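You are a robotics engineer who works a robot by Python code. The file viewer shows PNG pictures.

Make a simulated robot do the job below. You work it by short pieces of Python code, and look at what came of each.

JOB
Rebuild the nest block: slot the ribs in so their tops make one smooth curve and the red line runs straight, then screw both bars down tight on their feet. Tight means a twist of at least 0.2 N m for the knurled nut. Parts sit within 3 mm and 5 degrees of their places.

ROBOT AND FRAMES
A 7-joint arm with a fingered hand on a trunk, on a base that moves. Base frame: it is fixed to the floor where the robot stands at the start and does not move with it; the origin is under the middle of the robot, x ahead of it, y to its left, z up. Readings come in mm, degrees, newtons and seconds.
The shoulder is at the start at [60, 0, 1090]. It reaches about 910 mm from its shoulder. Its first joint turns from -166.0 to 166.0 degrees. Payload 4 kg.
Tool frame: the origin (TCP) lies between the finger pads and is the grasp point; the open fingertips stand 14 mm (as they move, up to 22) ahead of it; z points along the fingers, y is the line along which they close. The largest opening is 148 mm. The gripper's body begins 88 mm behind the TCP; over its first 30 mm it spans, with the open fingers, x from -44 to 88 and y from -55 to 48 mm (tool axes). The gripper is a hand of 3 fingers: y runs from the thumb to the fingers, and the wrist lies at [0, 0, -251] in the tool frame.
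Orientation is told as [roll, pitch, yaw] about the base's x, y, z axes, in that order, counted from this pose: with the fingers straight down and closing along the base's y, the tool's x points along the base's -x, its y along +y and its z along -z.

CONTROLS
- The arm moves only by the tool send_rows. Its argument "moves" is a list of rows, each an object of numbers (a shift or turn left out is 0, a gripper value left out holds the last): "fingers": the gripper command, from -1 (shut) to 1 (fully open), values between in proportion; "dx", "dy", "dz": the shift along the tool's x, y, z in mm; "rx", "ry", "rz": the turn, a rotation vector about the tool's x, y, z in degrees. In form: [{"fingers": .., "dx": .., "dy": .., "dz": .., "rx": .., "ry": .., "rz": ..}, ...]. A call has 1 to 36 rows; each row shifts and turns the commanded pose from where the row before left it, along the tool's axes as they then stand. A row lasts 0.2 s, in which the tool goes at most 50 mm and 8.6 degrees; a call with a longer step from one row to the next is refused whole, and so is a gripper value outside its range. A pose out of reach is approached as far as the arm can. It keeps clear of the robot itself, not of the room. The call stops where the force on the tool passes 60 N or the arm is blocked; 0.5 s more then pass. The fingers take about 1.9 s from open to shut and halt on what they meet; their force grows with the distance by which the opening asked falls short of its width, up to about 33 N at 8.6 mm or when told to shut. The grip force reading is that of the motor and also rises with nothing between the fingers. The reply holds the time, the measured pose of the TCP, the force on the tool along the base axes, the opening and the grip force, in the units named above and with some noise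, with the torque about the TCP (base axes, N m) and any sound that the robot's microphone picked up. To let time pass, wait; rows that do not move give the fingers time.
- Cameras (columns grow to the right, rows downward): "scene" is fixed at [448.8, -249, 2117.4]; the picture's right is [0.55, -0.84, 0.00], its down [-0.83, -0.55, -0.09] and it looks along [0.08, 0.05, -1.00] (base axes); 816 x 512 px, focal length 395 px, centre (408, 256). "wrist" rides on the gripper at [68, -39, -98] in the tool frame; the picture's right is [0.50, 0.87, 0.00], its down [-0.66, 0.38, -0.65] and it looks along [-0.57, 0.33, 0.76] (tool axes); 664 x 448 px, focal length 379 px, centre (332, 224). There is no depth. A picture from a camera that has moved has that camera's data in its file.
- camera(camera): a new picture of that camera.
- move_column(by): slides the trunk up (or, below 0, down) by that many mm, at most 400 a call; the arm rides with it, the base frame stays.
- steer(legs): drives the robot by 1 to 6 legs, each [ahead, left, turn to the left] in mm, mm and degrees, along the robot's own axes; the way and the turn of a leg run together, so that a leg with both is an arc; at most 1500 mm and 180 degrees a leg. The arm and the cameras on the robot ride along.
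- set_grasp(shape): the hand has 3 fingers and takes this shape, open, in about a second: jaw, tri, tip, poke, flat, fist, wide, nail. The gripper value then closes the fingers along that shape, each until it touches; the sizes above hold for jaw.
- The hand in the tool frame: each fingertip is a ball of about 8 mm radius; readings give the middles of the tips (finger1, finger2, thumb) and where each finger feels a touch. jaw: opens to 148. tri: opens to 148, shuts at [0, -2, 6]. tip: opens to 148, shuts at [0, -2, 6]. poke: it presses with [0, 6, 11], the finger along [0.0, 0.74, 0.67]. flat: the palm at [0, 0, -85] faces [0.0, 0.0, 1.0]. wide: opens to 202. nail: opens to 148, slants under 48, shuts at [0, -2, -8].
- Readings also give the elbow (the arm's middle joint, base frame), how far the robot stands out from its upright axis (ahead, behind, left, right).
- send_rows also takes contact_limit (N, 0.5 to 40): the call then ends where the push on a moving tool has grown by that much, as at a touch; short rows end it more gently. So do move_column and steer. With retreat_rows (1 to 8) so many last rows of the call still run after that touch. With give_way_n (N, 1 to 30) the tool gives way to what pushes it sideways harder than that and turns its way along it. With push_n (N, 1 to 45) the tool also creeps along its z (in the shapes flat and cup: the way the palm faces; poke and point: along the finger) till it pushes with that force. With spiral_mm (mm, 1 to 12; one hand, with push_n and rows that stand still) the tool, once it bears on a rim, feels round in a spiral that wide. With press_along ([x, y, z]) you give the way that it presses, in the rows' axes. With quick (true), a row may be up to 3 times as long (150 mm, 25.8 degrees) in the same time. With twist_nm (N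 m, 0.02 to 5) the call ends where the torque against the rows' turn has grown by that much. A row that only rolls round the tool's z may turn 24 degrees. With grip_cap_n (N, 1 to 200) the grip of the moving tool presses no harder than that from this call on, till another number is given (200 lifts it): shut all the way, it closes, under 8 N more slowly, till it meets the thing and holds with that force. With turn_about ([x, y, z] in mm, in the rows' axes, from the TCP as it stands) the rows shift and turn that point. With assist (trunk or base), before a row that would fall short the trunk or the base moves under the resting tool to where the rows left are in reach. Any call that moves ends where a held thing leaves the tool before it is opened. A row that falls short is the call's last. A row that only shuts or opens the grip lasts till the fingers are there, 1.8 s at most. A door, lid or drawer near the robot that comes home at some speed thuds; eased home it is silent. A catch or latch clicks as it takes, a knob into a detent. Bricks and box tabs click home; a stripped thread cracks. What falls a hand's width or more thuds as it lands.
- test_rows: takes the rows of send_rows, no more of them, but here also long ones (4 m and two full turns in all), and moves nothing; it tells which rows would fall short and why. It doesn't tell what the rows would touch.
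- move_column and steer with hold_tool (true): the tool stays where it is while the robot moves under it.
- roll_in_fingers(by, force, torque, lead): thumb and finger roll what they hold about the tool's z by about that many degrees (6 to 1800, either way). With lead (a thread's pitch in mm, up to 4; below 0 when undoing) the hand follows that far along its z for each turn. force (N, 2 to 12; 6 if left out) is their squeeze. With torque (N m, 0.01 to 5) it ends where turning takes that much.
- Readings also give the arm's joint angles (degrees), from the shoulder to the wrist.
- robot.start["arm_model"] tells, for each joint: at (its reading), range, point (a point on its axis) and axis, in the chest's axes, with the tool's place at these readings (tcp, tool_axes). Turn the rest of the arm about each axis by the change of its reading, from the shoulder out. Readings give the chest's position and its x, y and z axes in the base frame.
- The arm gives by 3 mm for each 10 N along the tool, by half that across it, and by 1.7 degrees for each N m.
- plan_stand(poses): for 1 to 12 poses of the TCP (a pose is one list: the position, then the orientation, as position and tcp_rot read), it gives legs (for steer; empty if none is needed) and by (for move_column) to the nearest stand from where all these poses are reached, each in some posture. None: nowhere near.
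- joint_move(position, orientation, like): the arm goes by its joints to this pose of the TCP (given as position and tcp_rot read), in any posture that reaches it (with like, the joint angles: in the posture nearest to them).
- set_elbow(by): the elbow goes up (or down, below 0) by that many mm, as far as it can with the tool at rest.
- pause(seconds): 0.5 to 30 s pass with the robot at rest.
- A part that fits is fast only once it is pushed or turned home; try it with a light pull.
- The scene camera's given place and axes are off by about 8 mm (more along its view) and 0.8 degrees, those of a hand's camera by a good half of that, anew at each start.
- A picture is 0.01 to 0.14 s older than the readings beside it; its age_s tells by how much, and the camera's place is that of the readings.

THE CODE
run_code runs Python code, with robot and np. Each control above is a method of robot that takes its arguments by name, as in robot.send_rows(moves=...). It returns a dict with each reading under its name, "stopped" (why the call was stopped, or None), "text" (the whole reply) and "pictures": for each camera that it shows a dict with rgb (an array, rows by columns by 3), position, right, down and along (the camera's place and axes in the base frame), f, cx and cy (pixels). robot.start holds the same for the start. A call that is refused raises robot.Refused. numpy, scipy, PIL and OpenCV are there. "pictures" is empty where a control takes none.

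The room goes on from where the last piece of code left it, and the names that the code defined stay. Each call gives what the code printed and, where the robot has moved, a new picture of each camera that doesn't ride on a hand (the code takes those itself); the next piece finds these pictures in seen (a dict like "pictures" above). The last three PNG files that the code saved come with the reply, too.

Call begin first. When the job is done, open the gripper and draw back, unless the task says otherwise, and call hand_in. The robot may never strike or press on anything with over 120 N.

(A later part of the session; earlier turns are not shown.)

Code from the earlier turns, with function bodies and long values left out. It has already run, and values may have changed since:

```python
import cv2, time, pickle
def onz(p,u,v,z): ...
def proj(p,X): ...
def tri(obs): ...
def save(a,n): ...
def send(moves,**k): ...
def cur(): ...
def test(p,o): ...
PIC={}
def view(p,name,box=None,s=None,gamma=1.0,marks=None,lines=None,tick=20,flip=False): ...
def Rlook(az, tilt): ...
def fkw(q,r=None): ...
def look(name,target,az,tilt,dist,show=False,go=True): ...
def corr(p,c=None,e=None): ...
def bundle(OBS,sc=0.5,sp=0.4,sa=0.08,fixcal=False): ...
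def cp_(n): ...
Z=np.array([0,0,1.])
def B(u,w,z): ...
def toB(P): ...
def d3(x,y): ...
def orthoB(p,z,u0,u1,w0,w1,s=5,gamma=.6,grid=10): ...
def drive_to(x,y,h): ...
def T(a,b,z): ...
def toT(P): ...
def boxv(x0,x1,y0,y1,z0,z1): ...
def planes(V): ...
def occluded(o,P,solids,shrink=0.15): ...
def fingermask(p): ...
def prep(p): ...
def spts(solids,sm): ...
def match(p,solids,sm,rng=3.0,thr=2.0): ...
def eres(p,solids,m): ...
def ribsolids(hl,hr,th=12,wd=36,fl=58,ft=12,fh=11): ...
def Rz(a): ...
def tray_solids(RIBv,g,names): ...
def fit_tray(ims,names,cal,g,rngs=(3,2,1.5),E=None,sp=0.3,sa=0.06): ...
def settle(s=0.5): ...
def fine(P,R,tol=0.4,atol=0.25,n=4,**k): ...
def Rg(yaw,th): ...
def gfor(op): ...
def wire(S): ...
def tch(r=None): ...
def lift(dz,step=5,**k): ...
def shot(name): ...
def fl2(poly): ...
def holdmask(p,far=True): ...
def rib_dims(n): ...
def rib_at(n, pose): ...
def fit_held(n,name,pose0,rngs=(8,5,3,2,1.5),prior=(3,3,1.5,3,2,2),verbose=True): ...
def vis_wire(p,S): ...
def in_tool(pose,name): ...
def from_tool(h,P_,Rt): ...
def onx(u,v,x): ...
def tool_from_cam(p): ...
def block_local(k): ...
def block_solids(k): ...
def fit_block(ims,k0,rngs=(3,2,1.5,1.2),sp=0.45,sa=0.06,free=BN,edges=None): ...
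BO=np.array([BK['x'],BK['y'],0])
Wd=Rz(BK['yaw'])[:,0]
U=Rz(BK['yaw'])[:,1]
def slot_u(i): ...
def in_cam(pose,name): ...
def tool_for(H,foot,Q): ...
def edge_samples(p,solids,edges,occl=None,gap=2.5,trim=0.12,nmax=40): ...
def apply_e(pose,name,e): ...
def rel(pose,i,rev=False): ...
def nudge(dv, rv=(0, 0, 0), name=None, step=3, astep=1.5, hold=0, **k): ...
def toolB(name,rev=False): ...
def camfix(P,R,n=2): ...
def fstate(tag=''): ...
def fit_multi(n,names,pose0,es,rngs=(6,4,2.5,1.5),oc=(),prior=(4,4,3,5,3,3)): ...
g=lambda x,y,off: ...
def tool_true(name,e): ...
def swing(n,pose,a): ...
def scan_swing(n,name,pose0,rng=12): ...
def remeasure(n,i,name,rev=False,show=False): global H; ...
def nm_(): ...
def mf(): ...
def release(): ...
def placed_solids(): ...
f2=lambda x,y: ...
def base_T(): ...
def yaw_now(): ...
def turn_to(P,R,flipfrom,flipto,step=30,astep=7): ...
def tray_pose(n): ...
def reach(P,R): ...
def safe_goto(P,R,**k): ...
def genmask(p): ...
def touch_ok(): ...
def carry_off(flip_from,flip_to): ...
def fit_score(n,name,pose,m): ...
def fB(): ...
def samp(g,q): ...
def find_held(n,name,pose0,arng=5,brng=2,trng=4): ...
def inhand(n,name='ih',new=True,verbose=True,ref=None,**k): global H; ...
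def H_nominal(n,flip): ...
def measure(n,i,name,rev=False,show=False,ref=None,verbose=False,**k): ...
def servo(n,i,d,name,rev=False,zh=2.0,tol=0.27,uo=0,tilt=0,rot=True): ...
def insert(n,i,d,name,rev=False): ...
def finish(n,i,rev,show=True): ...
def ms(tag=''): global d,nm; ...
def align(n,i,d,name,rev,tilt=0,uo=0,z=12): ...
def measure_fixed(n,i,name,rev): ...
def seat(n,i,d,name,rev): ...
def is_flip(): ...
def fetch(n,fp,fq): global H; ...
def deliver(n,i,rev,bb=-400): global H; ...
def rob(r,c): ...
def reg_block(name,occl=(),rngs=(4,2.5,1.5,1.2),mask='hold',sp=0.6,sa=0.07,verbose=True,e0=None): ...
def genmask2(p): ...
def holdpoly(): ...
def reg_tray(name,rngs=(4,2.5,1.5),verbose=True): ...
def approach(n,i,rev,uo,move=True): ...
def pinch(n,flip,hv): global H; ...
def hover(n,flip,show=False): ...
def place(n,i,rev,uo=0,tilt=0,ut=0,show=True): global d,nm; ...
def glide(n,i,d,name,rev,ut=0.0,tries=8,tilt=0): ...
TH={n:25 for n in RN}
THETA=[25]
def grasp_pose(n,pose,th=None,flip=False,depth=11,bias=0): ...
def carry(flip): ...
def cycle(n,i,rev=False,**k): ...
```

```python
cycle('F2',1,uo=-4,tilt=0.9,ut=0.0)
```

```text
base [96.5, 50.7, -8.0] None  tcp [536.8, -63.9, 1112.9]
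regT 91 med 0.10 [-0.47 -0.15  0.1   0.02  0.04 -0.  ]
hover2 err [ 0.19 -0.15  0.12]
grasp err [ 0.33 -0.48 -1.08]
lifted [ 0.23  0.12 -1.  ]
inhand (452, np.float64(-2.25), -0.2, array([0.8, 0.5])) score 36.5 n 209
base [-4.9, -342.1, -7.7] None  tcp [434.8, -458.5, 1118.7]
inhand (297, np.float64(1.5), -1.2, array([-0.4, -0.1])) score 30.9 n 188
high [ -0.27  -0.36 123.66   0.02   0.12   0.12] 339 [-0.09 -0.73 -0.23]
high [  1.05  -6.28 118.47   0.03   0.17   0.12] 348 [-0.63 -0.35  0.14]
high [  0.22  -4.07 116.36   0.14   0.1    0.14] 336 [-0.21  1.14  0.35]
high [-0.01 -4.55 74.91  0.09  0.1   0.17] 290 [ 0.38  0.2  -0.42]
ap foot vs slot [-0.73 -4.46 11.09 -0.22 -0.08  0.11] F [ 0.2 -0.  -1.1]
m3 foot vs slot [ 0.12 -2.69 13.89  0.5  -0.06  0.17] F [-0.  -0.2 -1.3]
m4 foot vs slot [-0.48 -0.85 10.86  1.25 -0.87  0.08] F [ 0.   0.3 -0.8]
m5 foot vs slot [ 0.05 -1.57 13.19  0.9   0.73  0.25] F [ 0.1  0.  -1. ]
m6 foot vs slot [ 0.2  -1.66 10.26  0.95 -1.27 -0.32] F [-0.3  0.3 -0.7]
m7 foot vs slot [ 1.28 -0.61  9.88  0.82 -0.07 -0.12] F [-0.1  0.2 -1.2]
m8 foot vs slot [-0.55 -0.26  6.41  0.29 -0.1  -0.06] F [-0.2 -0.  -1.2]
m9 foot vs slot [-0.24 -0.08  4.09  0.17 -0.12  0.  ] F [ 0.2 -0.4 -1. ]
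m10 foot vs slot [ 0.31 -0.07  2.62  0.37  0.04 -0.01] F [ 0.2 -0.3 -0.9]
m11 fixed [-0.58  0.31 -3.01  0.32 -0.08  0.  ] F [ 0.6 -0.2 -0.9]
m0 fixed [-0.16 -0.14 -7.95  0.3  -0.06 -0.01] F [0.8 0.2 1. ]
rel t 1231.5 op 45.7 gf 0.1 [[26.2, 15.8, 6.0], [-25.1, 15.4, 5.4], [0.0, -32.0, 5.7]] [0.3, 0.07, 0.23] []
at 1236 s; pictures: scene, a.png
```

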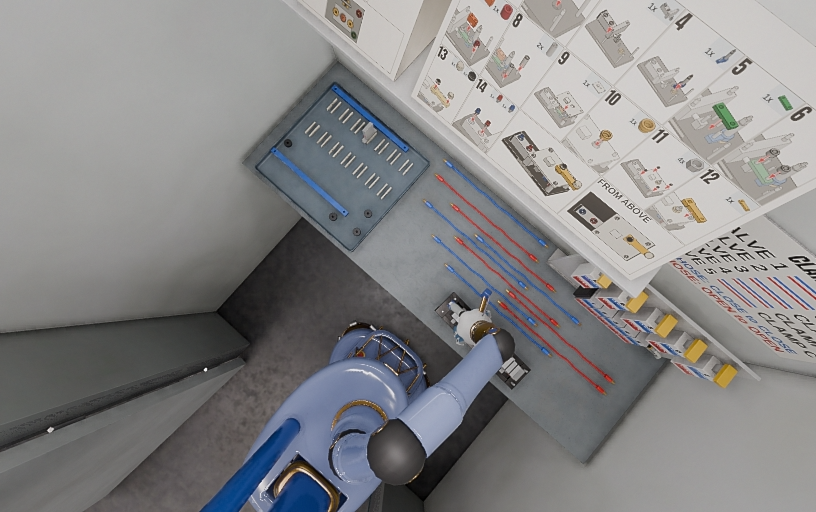

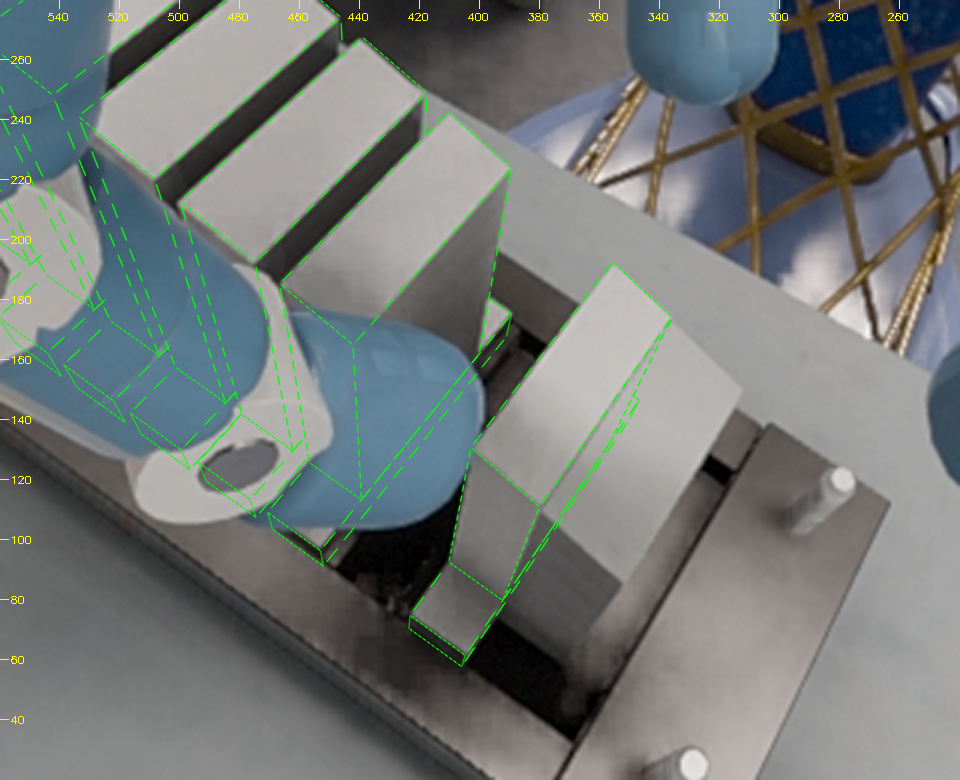

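```python
cycle('K3',2,uo=0)
```

```text
base [138.5, 98.6, -8.0] None  tcp [574.8, -27.9, 1114.7]
regT 86 med 0.07 [-1.25  0.09  0.6   0.03  0.08 -0.02]
hover2 err [ 0.61 -1.49  0.26]
grasp err [ 1.66 -1.08 -0.51]
grasp err [-0.06  0.47 -0.4 ]
lifted [ 0.03 -0.03 -0.94]
inhand (521, np.float64(-1.25), -0.4, array([0.2, 1.1])) score 30.2 n 198
base [-3.4, -348.8, -8.6] None  tcp [427.6, -472.5, 1116.8]
inhand (434, np.float64(0.0), -1.2, array([-0.4, -0.1])) score 30.4 n 211
high [ -0.91   3.23 123.29  -0.1   -0.    -0.14] 206 [-0.7   0.06 -0.58]
high [  0.73  -0.83 116.69   0.02   0.04  -0.1 ] 346 [-0.59  0.5  -0.29]
high [ 0.26  1.1  74.79  0.02 -0.08 -0.01] 279 [ 0.32 -0.22  0.15]
ap foot vs slot [ 0.42 -1.52 14.4  -0.08 -0.17 -0.15] F [-0.4 -0.1 -0.9]
m1 foot vs slot [ 0.16 -0.48  8.12 -0.17 -0.18 -0.02] F [ 0.1  0.2 -0.8]
m2 foot vs slot [ 0.22 -0.39  5.76 -0.26 -0.16  0.19] F [ 0.1  0.  -1. ]
m3 foot vs slot [-0.1   0.21  4.08 -0.18 -0.15  0.26] F [-0.2  0.2 -1. ]
m4 foot vs slot [ 0.34  0.21  2.81 -0.22 -0.08  0.2 ] F [-0.1  0.1 -0.8]
m5 fixed [-0.18  0.76 -4.1  -0.22 -0.02  0.13] F [-0.2  0.  -1.2]
m6 fixed [-0.53 -0.17 -9.13 -0.28 -0.06  0.14] F [ 0.3 -0.1  0.5]
rel t 1298.3 op 47.1 gf 0.1 [[26.8, 15.7, 6.3], [-25.4, 15.7, 6.7], [-0.1, -30.3, 6.2]] [-0.21, -0.13, 0.0] []
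at 1303 s; pictures: scene, a.png
```

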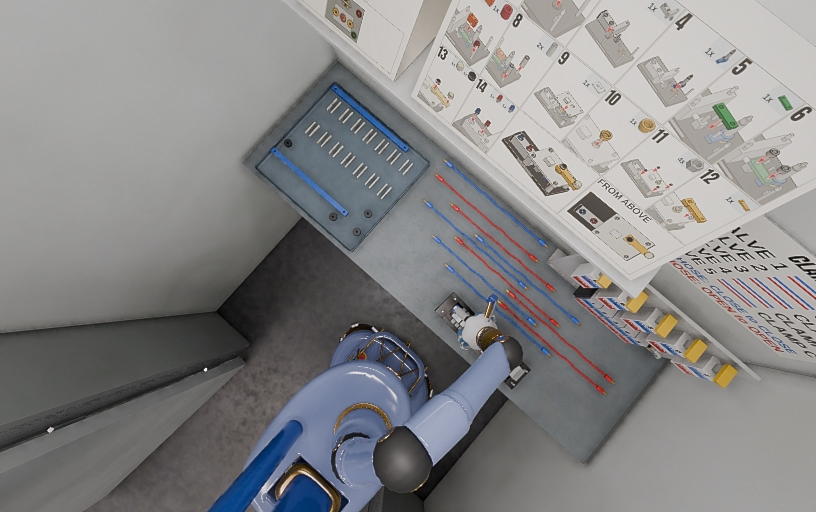

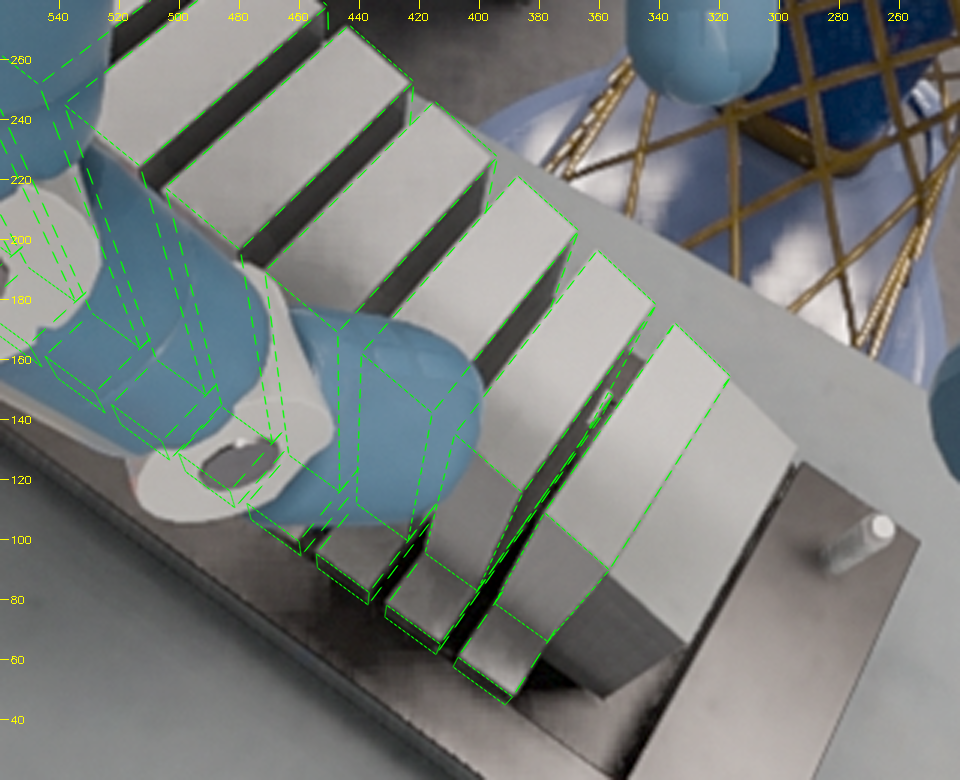

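```python
p,Ra=cur(); safe_goto(np.array([p[0],p[1],1110]),Ra,step=25,quiet=True)
THETA[0]=0; turn_to(*carry(False),True,False)
drive_to(*T(-10,-400,0)[:2],-8)
send([{'fingers':1}])
look('c2',B(0,0,940),-13,55,290)
e,_=reg_block('c2',mask='open'); p=corr(PIC['c2'],None,e)
view(p,'a',box=(80,100,600,340),s=3,flip=True,gamma=.8)
# face-on map of the ribs' front faces
s=5; us=135-(np.arange(270*s)+.5)/s; zs=990-(np.arange(120*s)+.5)/s
Pw=BO+U*us[None,:,None]+Wd*(-18)+Z*zs[:,None,None]; uv=proj(p,Pw).astype(np.float32)
o=cv2.remap(p['rgb'],uv[...,0]-.5,uv[...,1]-.5,cv2.INTER_CUBIC); save(o,'b.png')
red=(o[...,0].astype(int)-o[...,1]>60)&(zs[:,None]<965)&(zs[:,None]>890)
UZ=[]
for u in [118]+[slot_u(i) for i in range(1,15)]+[-118]:
    ii,jj=np.nonzero(red&(np.abs(us-u)<3.5)[None]&(np.abs(zs-(931.5-0.222*u))<9)[:,None]); UZ.append((u,zs[ii].mean()))
UZ=np.array(UZ); cf=np.polyfit(UZ[:,0],UZ[:,1],1); print(cf,UZ[:,1]-np.polyval(cf,UZ[:,0]))
```

```text
base [-66.0, -393.4, -7.7] None  tcp [375.5, -510.7, 1113.7]
c2 tcp [ 312.23 -492.33 1030.54] low tip 1006.914884957408
reg 402 med 0.24 [ 2.    0.09  0.02  0.02 -0.12  0.01] sd [0.25 0.35 0.27 0.04 0.06 0.05]
[ -0.22 930.11] [ 0.14 -0.2  -0.27 -0.18  0.4   0.27  0.26 -0.33 -0.19  0.22 -0.24 -0.    0.25  0.2  -0.22 -0.09]
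at 1315 s; pictures: scene, a.png, b.png
```

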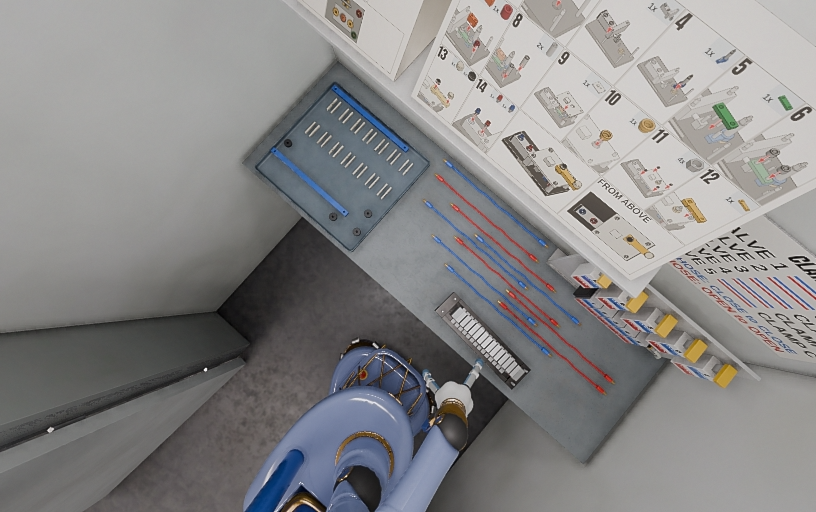

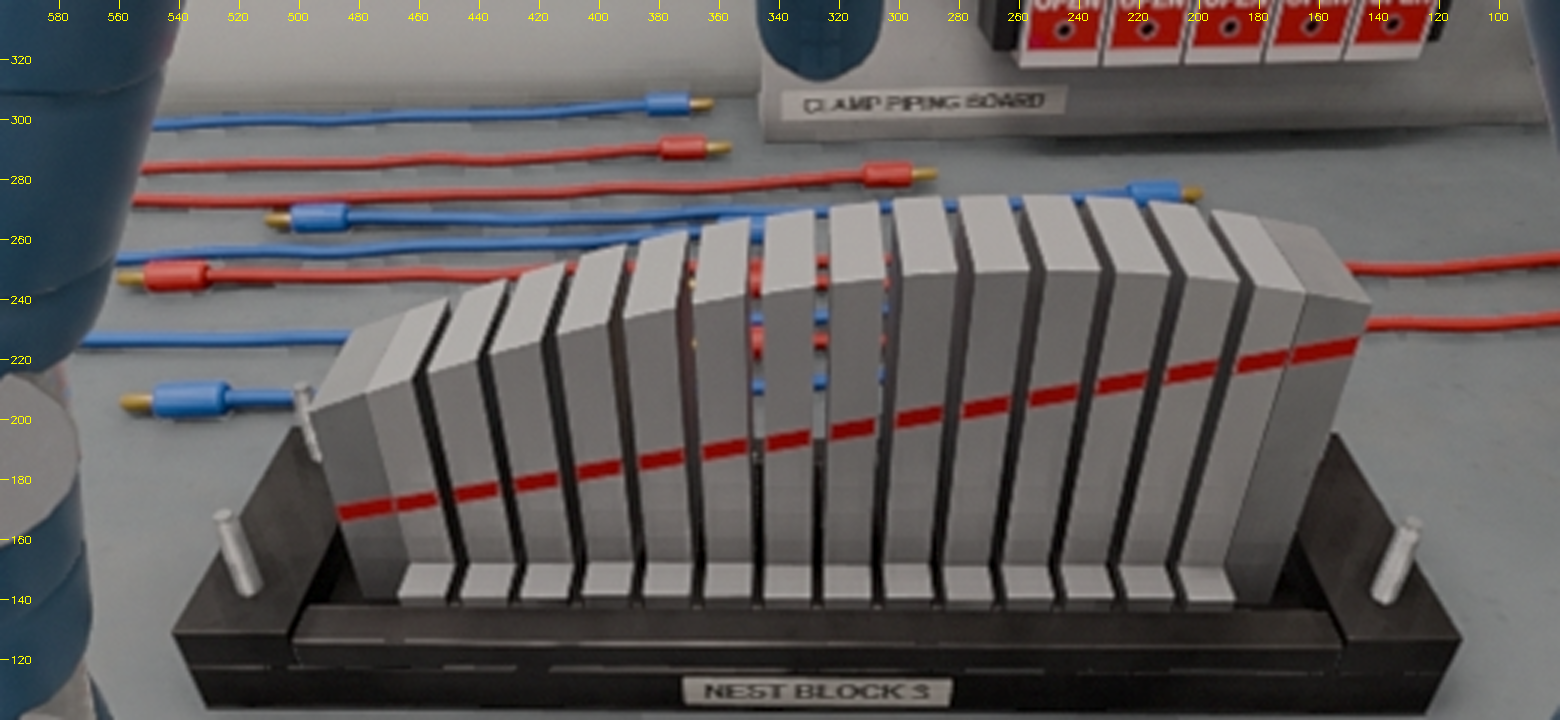

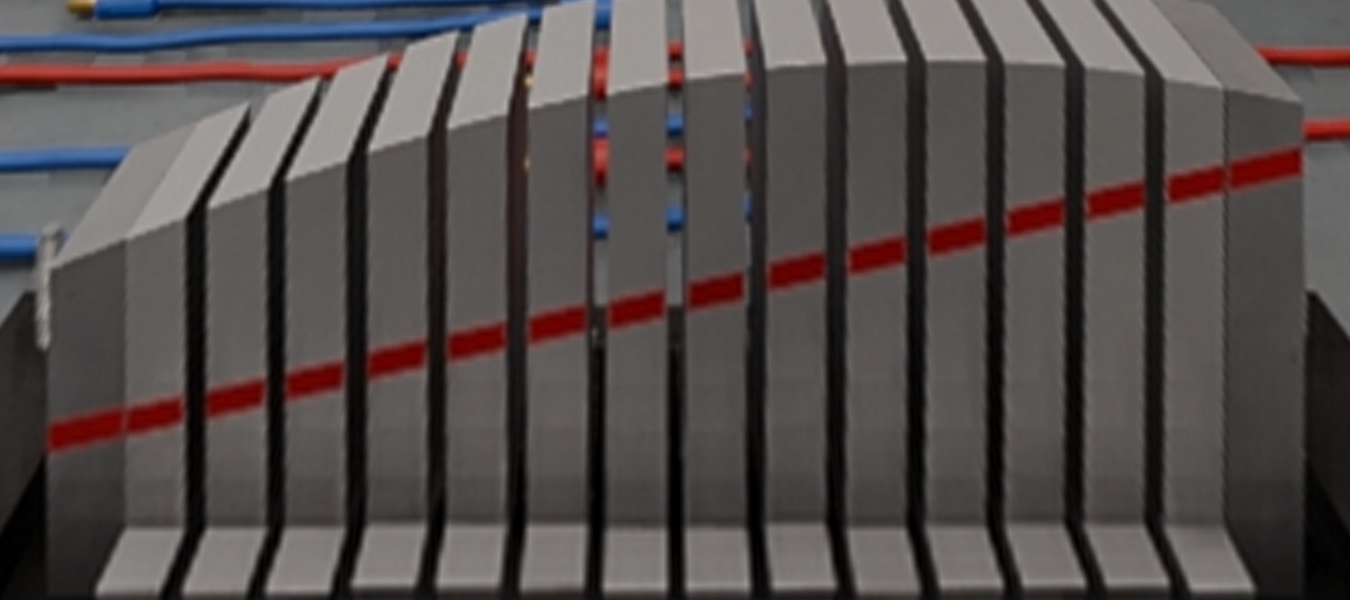

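```python
safe_goto(B(100,-110,1060),Rlook(-13,40),quiet=True)
safe_goto(B(230,-20,1050),Rlook(-70,40),quiet=True)
look('s1',B(150,0,895),-103,45,215)
look('s2',B(150,0,895),-70,45,215)
a=view('s1','a',box=(230,130,430,300),s=4,flip=True,gamma=.7); b=view('s2','a',box=(230,130,430,300),s=4,flip=True,gamma=.7)
save(np.hstack([a,b]),'a.png')
```

```text
s1 tcp [ 494.92 -311.79  955.03] low tip 938.064219912964
s2 tcp [ 457.1  -314.26  955.03] low tip 938.064219912964
at 1324 s; pictures: scene, a.png
```

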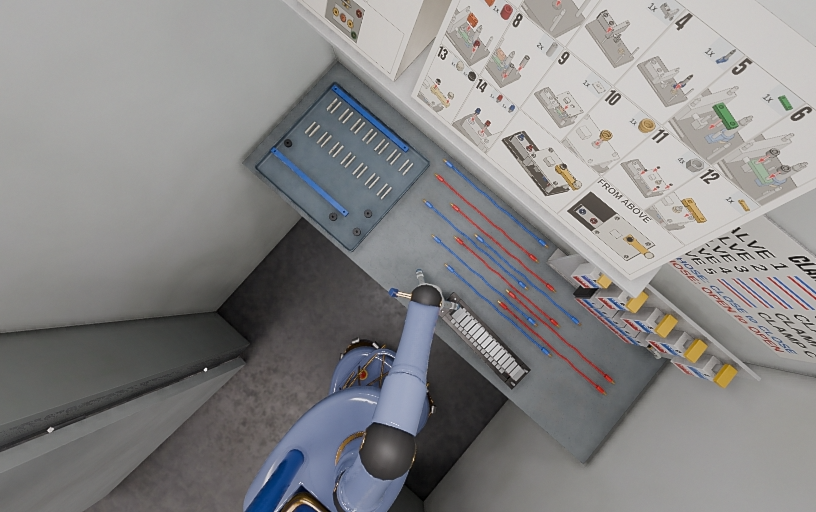

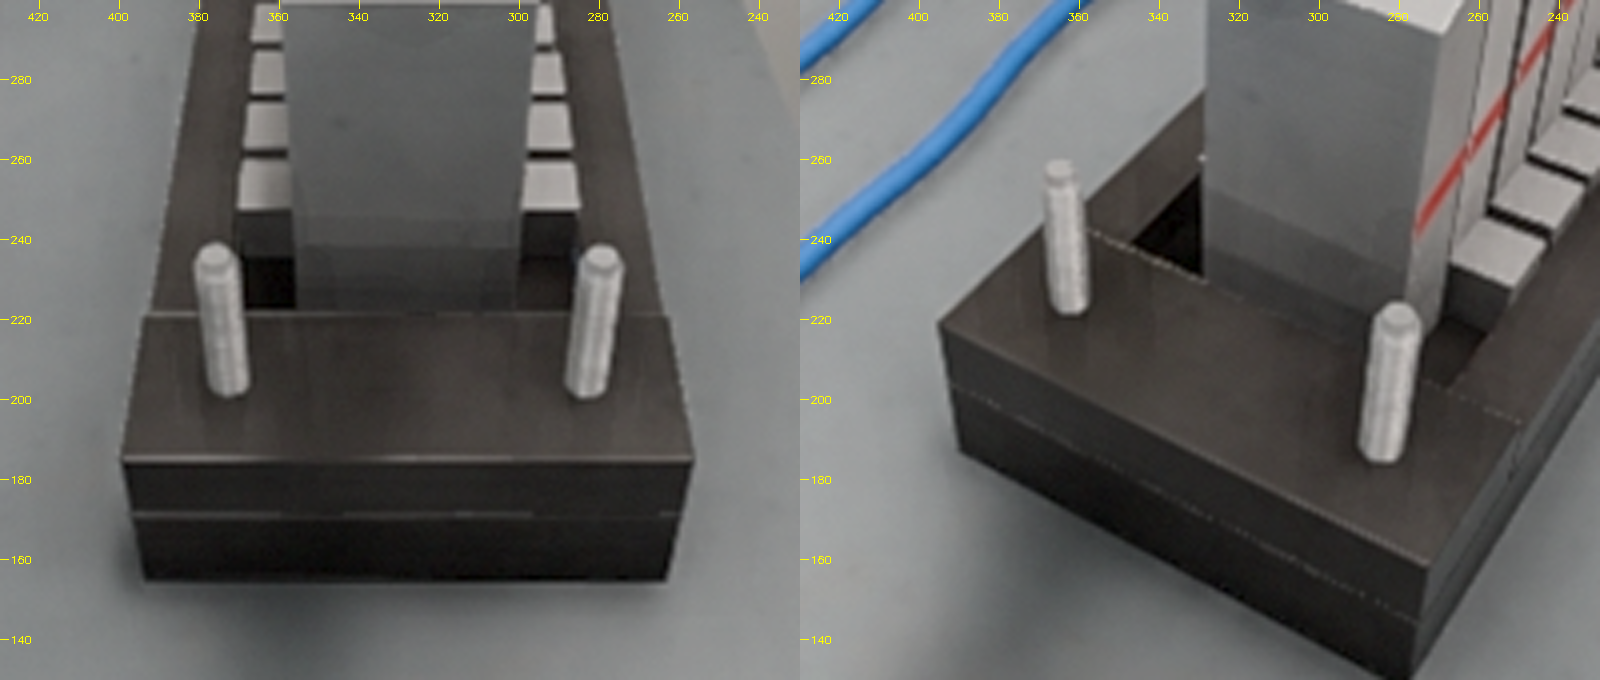

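```python
def tuck(flip=False):
    p,Ra=cur()
    if p[2]<1090: safe_goto(np.array([p[0],p[1],1100]),Ra,step=25,quiet=True)
    b=base_T(); safe_goto(T(b[0]+450,b[1]-60,1115),Rg(-30,0),quiet=True)
tuck(); drive_to(*T(80,60,0)[:2],-7.8)
look('n1',T(545,130,865),-8,35,205)
look('n2',T(545,130,865),50,45,205)
look('n3',T(560,400,865),20,40,230)
for n in ['n1','n2','n3']: view(n,'v'+n,flip=True,gamma=.8,box=(100,60,560,330),s=3)
```

```text
base [81.8, 32.2, -7.3] None  tcp [518.7, -86.3, 1117.7]
n1 tcp [508.5   61.47 927.51] low tip 905.2985531107252
n2 tcp [519.46   8.97 917.96] low tip 900.9932857207763
n3 tcp [542.59 295.8  942.11] low tip 926.9638584070282
at 1340 s; pictures: scene, vn1.png, vn2.png, vn3.png
```

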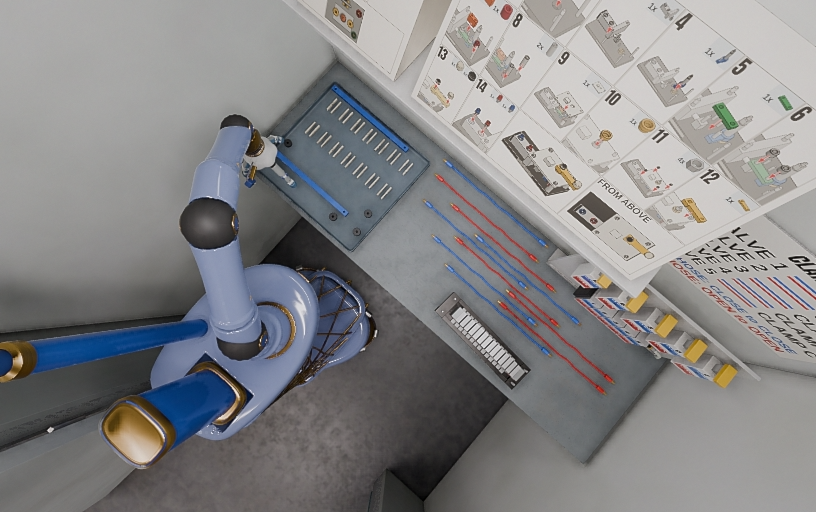

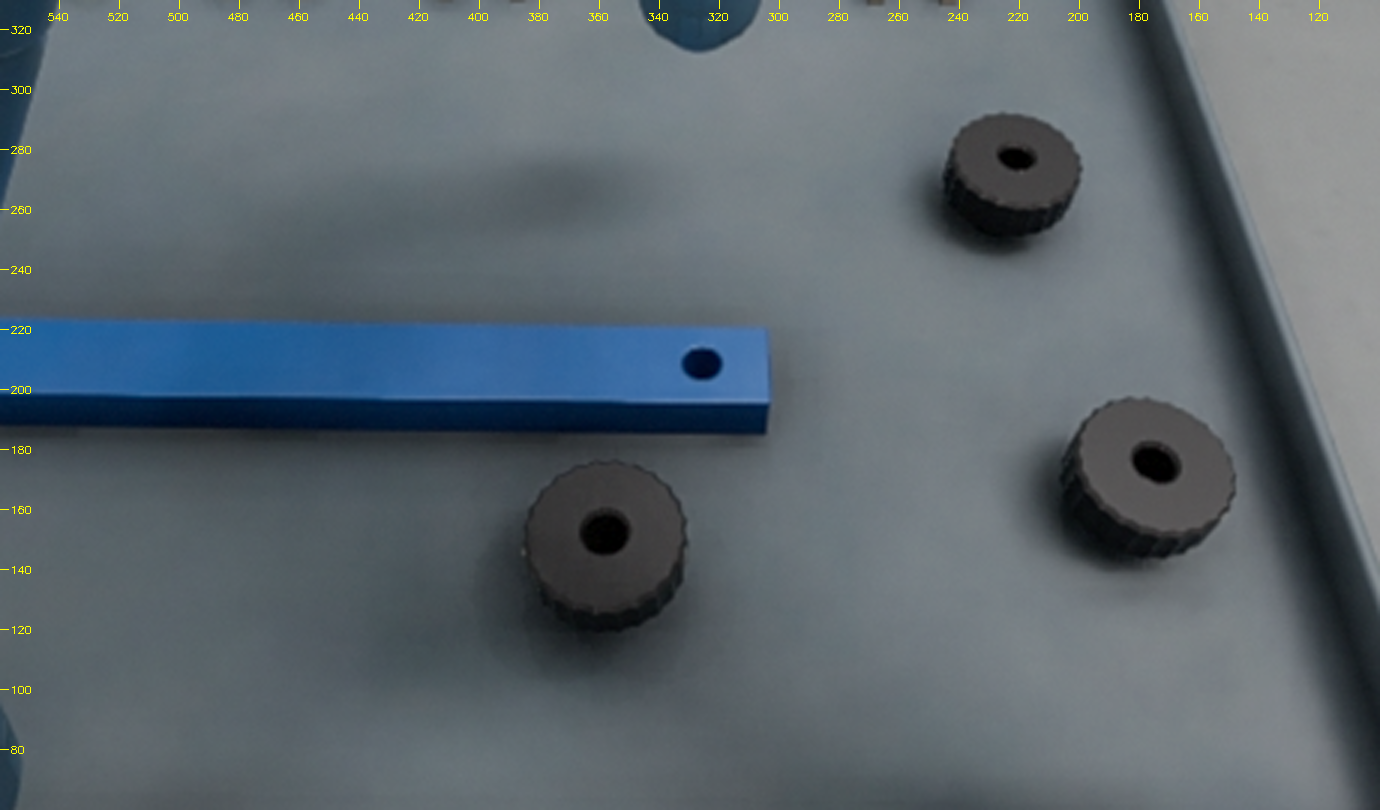

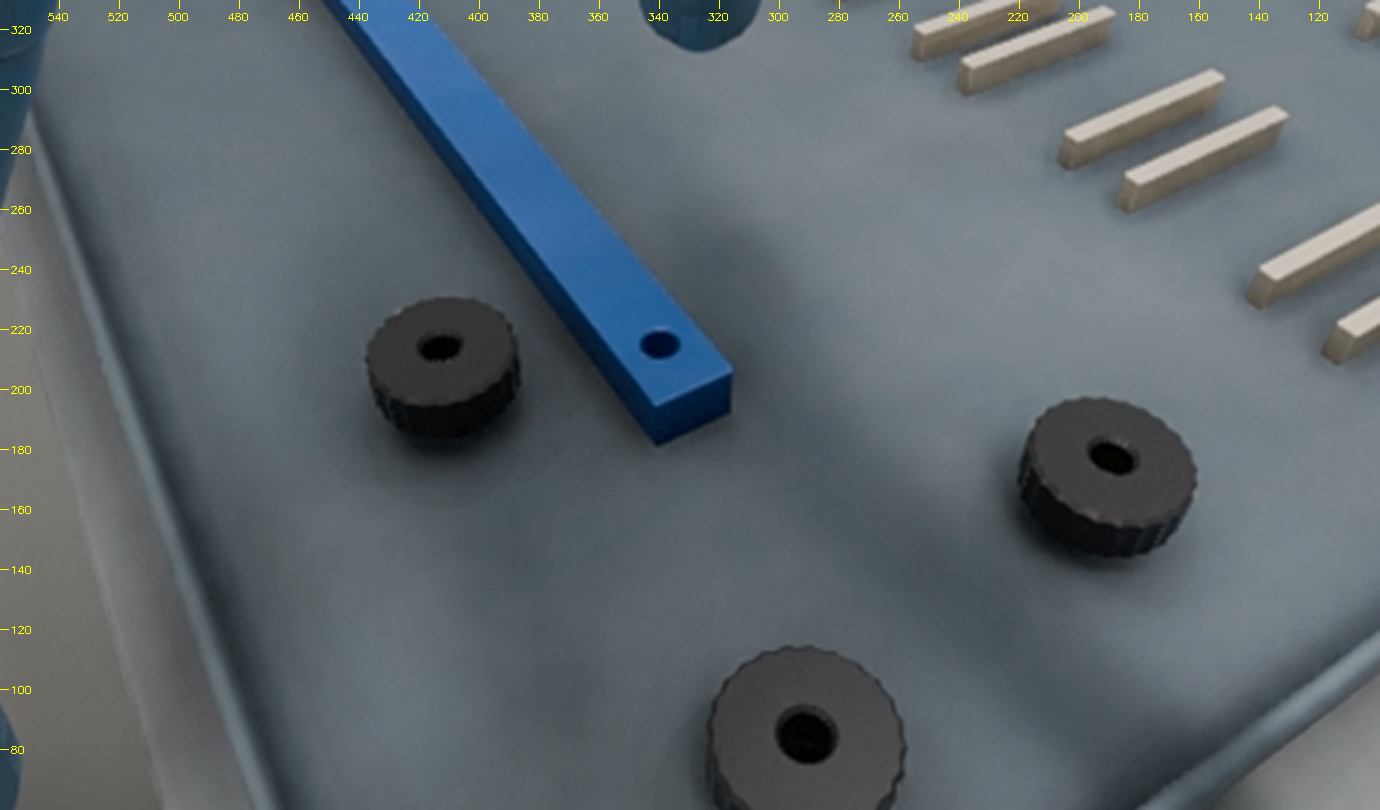

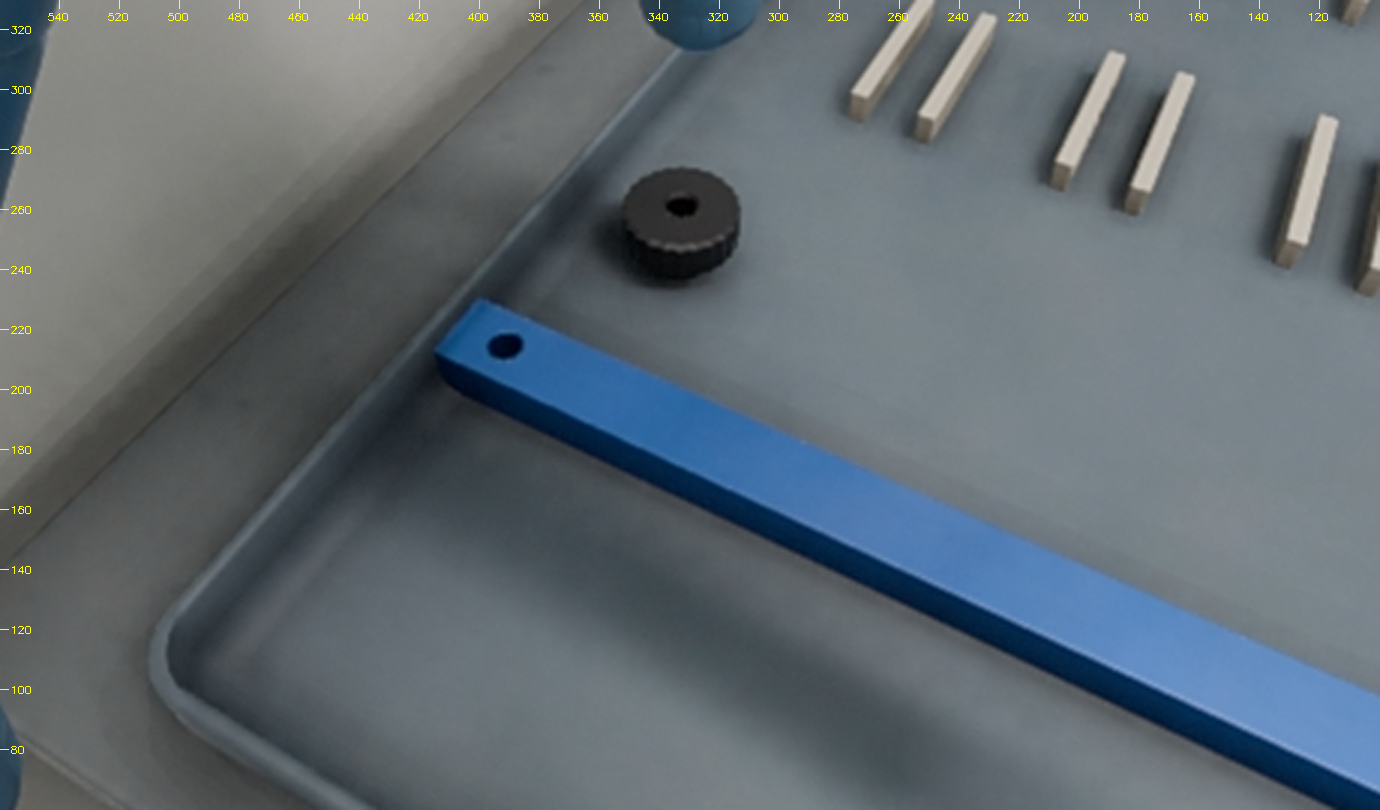

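```python
h=lambda x,y:(560-x/3,330-y/3)
def P2(a,b): 
    X_,e=tri([(cp_('n1'),*h(*a)),(cp_('n2'),*h(*b))]); return X_,e
Q={'hole':((702,364),(660,344)),'tf':((770,403),(655,405)),'tb':((767,328),(733,371)),'bf':((766,434),(658,445)),'N0':((1016,158),(1113,457)),'N1':((1156,463),(807,735)),'N2':((605,532),(440,347))}
PT={}
for n,(a,b) in Q.items():
    PT[n],e=P2(a,b); print(n,toT(PT[n]),e)
zt=PT['tf'][2]; print('width',np.linalg.norm(PT['tf']-PT['tb']))
print('hole dia',np.linalg.norm(onz(cp_('n1'),*h(681.5,364),zt)-onz(cp_('n1'),*h(722.5,364),zt)))
zn=PT['N2'][2]; print('nut dia',np.linalg.norm(onz(cp_('n1'),*h(525,535),zn)-onz(cp_('n1'),*h(686,535),zn)),'csk',np.linalg.norm(onz(cp_('n1'),*h(579,532),zn)-onz(cp_('n1'),*h(631,532),zn)))
for n,q,z in [('hole2',(505,346),zt),('tf2',(433,350),zt),('tb2',(482,299),zt),('N3',(681,206),zn)]:
    PT[n]=onz(cp_('n3'),*h(*q),z); print(n,toT(PT[n]))
print('hole distance',np.linalg.norm(PT['hole2']-PT['hole']),'len',np.linalg.norm(PT['tf2']-PT['tf']))
# studs
g1=lambda x,y:(430-x/4,300-y/4); g2=lambda x,y:(430-(x-800)/4,300-y/4)
es=[reg_block(n,mask='open')[0] for n in ('s1','s2')]; c1,c2=corr(PIC['s1'],None,es[0]),corr(PIC['s2'],None,es[1])
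for a,b in [((215,254),(1059,168)),((601,255),(1398,313)),((229,385),(1071,303)),((586,387),(1381,449))]:
    X_,e=tri([(c1,*g1(*a)),(c2,*g2(*b))]); print(toB(X_),e)
print('stud dia',np.linalg.norm(onz(c1,*g1(195,268),905)-onz(c1,*g1(240,268),905)),'tip',np.linalg.norm(onz(c1,*g1(200,254),908.5)-onz(c1,*g1(231,254),908.5)))
print('foot top',toB(tri([(c1,*g1(581,209)),(c2,*g2(1512,288))])[0]))
```

```text
hole [537.21 129.23 868.19] [array([0. , 0.3]), array([ 0.1, -0.2])]
tf [529.21 117.62 868.22] [array([0. , 0.3]), array([ 0.1, -0.2])]
tb [544.87 117.38 867.93] [array([-0. , -0.1]), array([-0.1,  0.1])]
bf [529.46 117.63 857.21] [array([0.1, 0.5]), array([ 0.3, -0.4])]
N0 [581.87  67.35 873.05] [array([-0.,  0.]), array([-0.1,  0. ])]
N1 [514.92  56.37 873.46] [array([0.1, 0.5]), array([ 0.4, -0.6])]
N2 [503.07 144.77 872.79] [array([0. , 0.2]), array([ 0.1, -0.1])]
width 15.666919044827894
hole dia 7.2205119419313695
nut dia 24.979669672775366 csk 8.081230139995757
hole2 [540.14 429.41 868.22]
tf2 [532.67 441.26 868.22]
tb2 [548.2  440.29 868.22]
N3 [587.03 415.04 872.79]
hole distance 300.1911837829074 len 323.6602760317233
reg 204 med 0.13 [ 1.05 -1.2   0.55 -0.07 -0.05 -0.01] sd [0.27 0.3  0.36 0.06 0.07 0.04]
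reg 212 med 0.20 [ 0.95 -0.81  0.46 -0.05 -0.03 -0.01] sd [0.28 0.25 0.37 0.05 0.06 0.05]
[150.58  26.64 910.89] [array([-0. , -0.2]), array([-0.1,  0.2])]
[150.2  -26.88 910.62] [array([ 0. , -0.1]), array([-0. ,  0.1])]
[150.05  26.85 883.28] [array([-0., -0.]), array([-0.,  0.])]
[150.43 -27.2  883.65] [array([0. , 0.2]), array([ 0. , -0.2])]
stud dia 6.433344230732748 tip 4.369474699221294
foot top [111.91 -29.59 885.23]
at 1340 s; pictures: none, as the robot has not moved
```

```python
safe_goto(T(560,250,1000),Rlook(-8,35),quiet=True)
drive_to(*T(124,100,0)[:2],-7.8)
look('k1',T(825,240,865),-8,30,230)
look('k2',T(825,130,865),35,35,230)
look('k3',T(825,330,865),20,40,250)
for n in ['k1','k2','k3']: view(n,'v'+n,flip=True,gamma=.8,box=(100,100,560,330),s=3)
```

```text
base [137.4, 84.6, -7.9] None  tcp [644.4, 222.1, 1000.0]
k1 tcp [794.03 133.4  953.24] low tip 924.1297999428467
Traceback (most recent call last):
  File "code89", line 4, in <module>
    look('k1',T(825,240,865),-8,30,230)
    ~~~~^^^^^^^^^^^^^^^^^^^^^^^^^^^^^^^
  File "code14", line 15, in look
    safe_goto(P,R,quiet=True); robot.pause(seconds=0.5); upd(robot.pause(seconds=0.5)); shot(name)
    ~~~~~~~~~^^^^^^^^^^^^^^^^
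  File "code53", line 6, in safe_goto
    if reach(P,R)>648: raise Short('too far %.0f'%reach(P,R))
                       ^^^^^^^^^^^^^^^^^^^^^^^^^^^^^^^^^^^^^^
Short: too far 648
at 1342 s; pictures: scene
```

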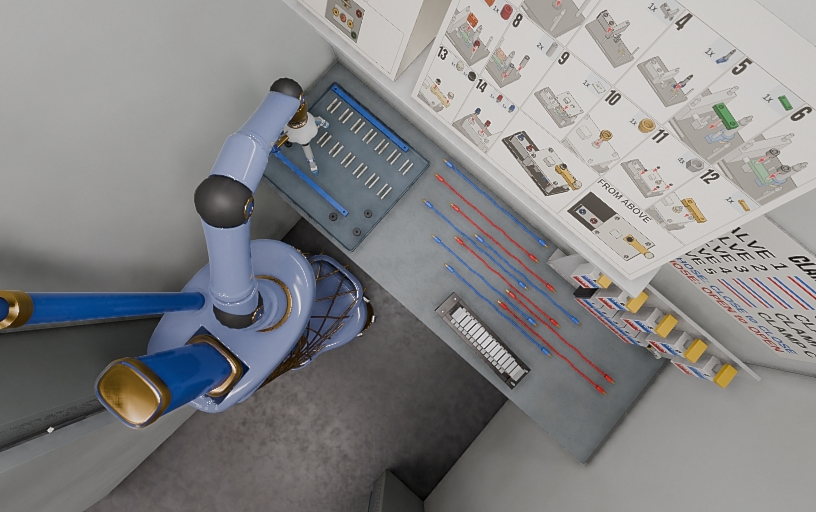

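```python
look('k1',T(815,240,865),-8,38,230)
look('k2',T(815,130,865),50,40,220)
look('k3',T(815,350,865),30,42,250)
for n in ['k1','k2','k3']: view(n,'v'+n,flip=True,gamma=.8,box=(100,100,560,330),s=3)
```

```text
k1 tcp [772.51 136.39 944.53] low tip 926.5457226425979
k2 tcp [783.88 -31.36 934.45] low tip 919.3033296632021
k3 tcp [779.82 192.46 954.45] low tip 939.593729286983
at 1350 s; pictures: scene, vk1.png, vk2.png, vk3.png
```

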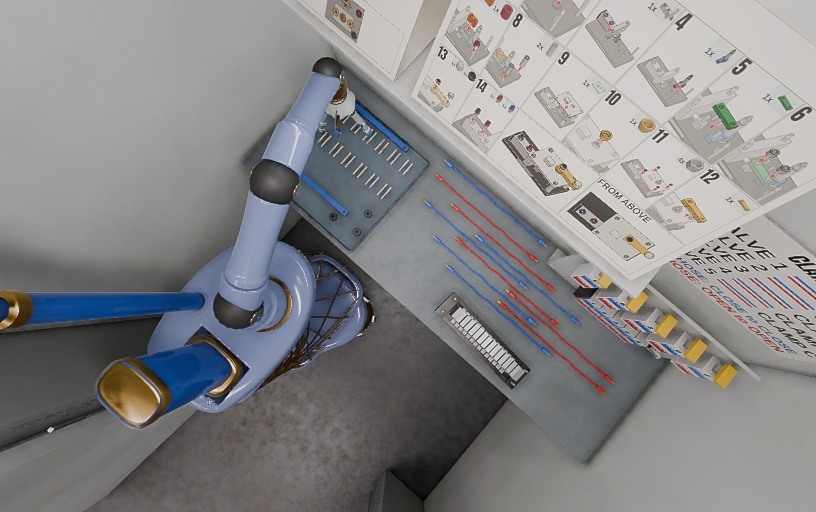

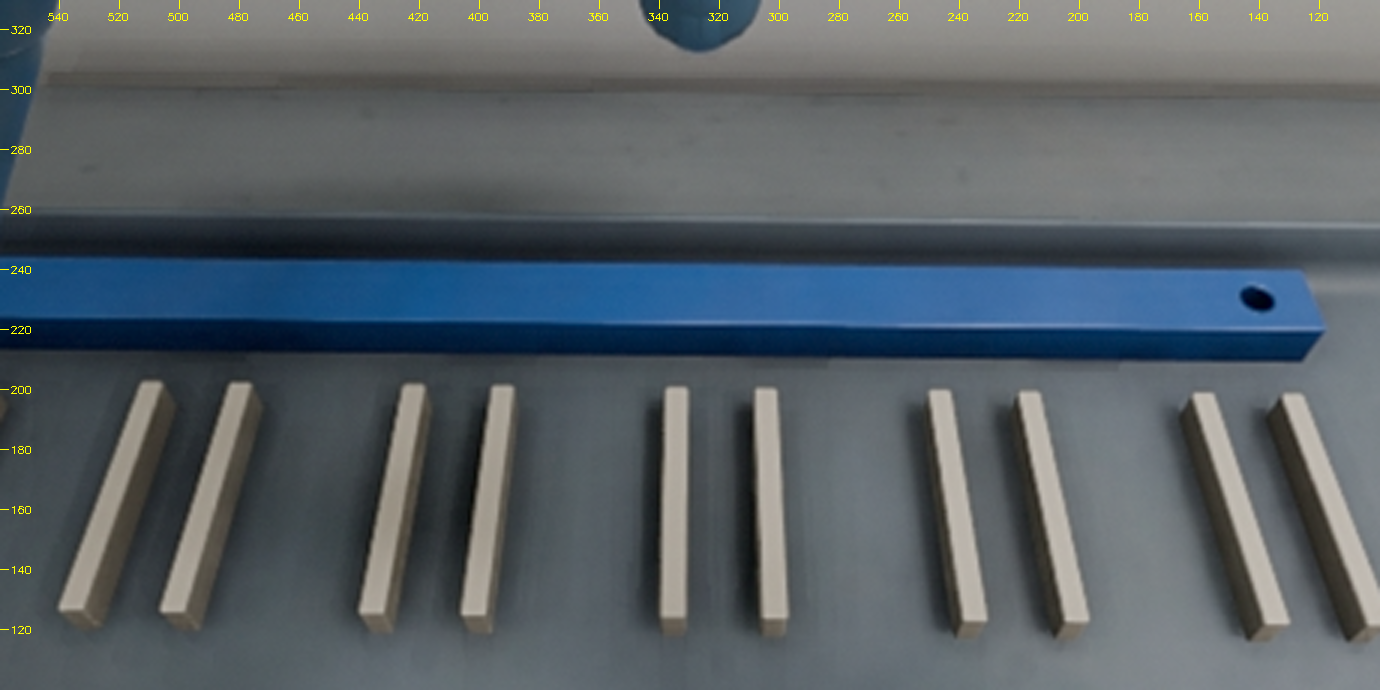

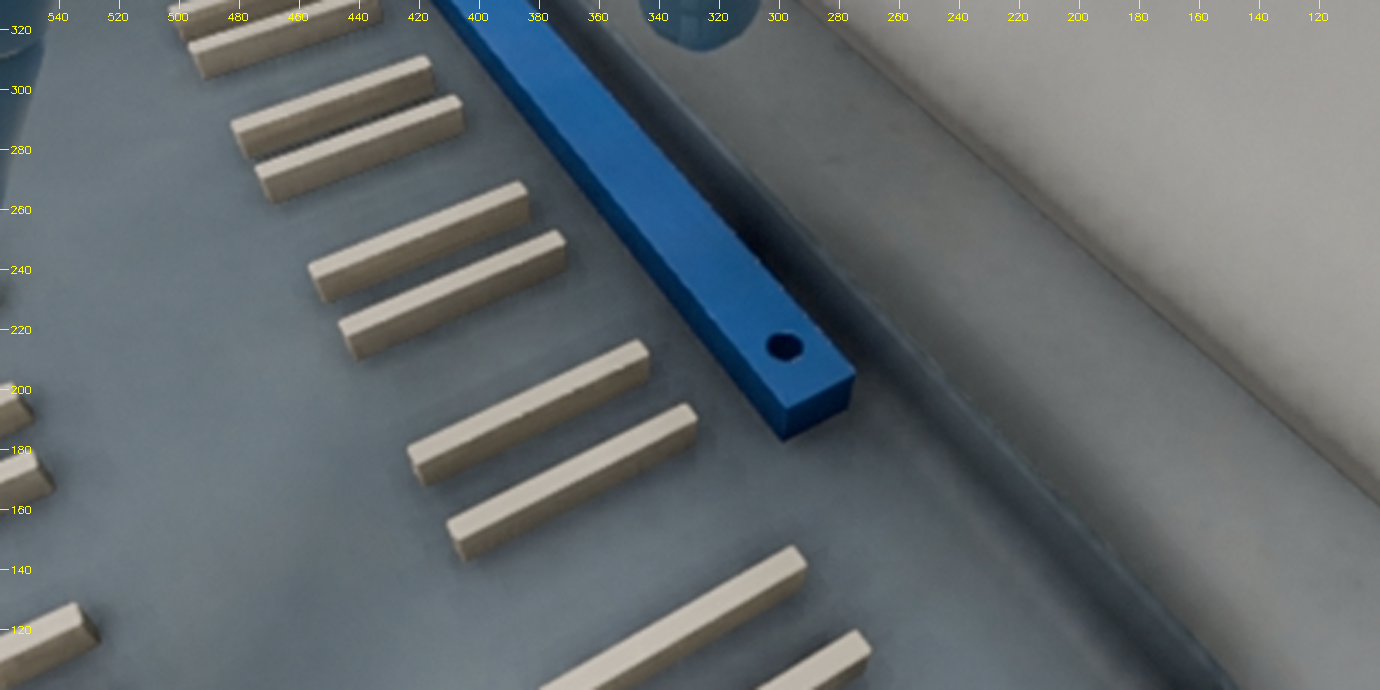

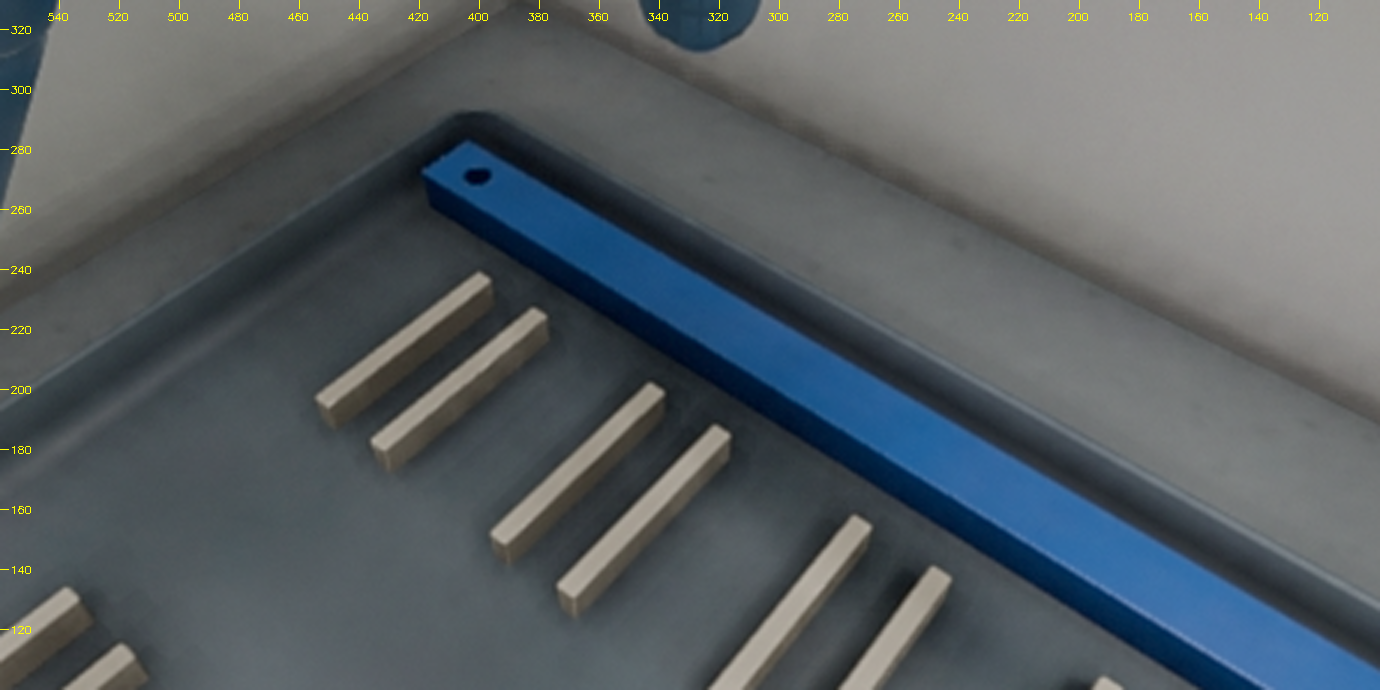

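```python
def T2(n1,a,n2,b):
    X_,e=tri([(cp_(n1),*h(*a)),(cp_(n2),*h(*b))]); return X_,e
for n,(a,b) in {'hole':((1257,298),(784,346)),'tf':((1326,328),(785,405)),'tb':((1303,271),(856,372)),'bf':((1302,360),(784,441)),'rail_far':((1294,393),(690,406)),'rail_near':((1372,622),(450,524)),'rail2_far':((1203,393),(643,343)),'rail2_near':((1272,624),(411,452)),'rail2_foot':((1264,641),(424,487))}.items():
    PT['k'+n],e=T2('k1',a,'k2',b); print(n,toT(PT['k'+n]),e)
zt=PT['khole'][2]; PT['khole2']=onz(cp_('k3'),*h(477,176),zt); print(toT(PT['khole2']),np.linalg.norm(PT['khole2']-PT['khole']))
# rim top: intersect its line in two views, for some heights
for z in (862,864,866,868,870):
    print(z,toT(onz(cp_('k1'),*h(700,218),z)),toT(onz(cp_('k1'),*h(1300,225),z)),toT(onz(cp_('k2'),*h(930,352),z)),toT(onz(cp_('k2'),*h(1200,645),z)),toT(onz(cp_('k3'),*h(1000,392),z)))
```

```text
hole [822.96 121.01 867.43] [array([-0.2, -0.9]), array([-0.6,  0.8])]
tf [815.04 109.58 867.63] [array([-0.2, -0.9]), array([-0.6,  0.8])]
tb [830.63 108.86 867.26] [array([-0.1, -0.7]), array([-0.4,  0.6])]
bf [815.52 109.24 855.98] [array([-0.2, -0.8]), array([-0.5,  0.7])]
rail_far [800.99 119.81 865.34] [array([-0.1, -0.6]), array([-0.4,  0.5])]
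rail_near [753.88 121.44 864.32] [array([-0.6, -1.4]), array([-1.,  1.])]
rail2_far [801.39 137.44 864.87] [array([-0.1, -0.4]), array([-0.3,  0.4])]
rail2_near [753.9  138.63 864.05] [array([-0.4, -0.9]), array([-0.6,  0.6])]
rail2_foot [754.04 136.39 855.55] [array([-0.6, -1.4]), array([-1.,  1.])]
[825.36 420.49 867.43] 299.48986074188986
862 [851.2  235.85 862.  ] [849.15 101.08 862.  ] [848.36 107.77 862.  ] [846.14  38.46 862.  ] [849.78 287.46 862.  ]
864 [849.34 235.9  864.  ] [847.31 102.56 864.  ] [847.05 106.73 864.  ] [844.85  38.22 864.  ] [848.07 287.05 864.  ]
866 [847.47 235.95 866.  ] [845.46 104.04 866.  ] [845.73 105.68 866.  ] [843.57  37.98 866.  ] [846.37 286.65 866.  ]
868 [845.61 236.   868.  ] [843.62 105.53 868.  ] [844.42 104.64 868.  ] [842.28  37.73 868.  ] [844.67 286.25 868.  ]
870 [843.74 236.05 870.  ] [841.78 107.01 870.  ] [843.11 103.6  870.  ] [840.99  37.49 870.  ] [842.96 285.85 870.  ]
at 1350 s; pictures: none, as the robot has not moved
```

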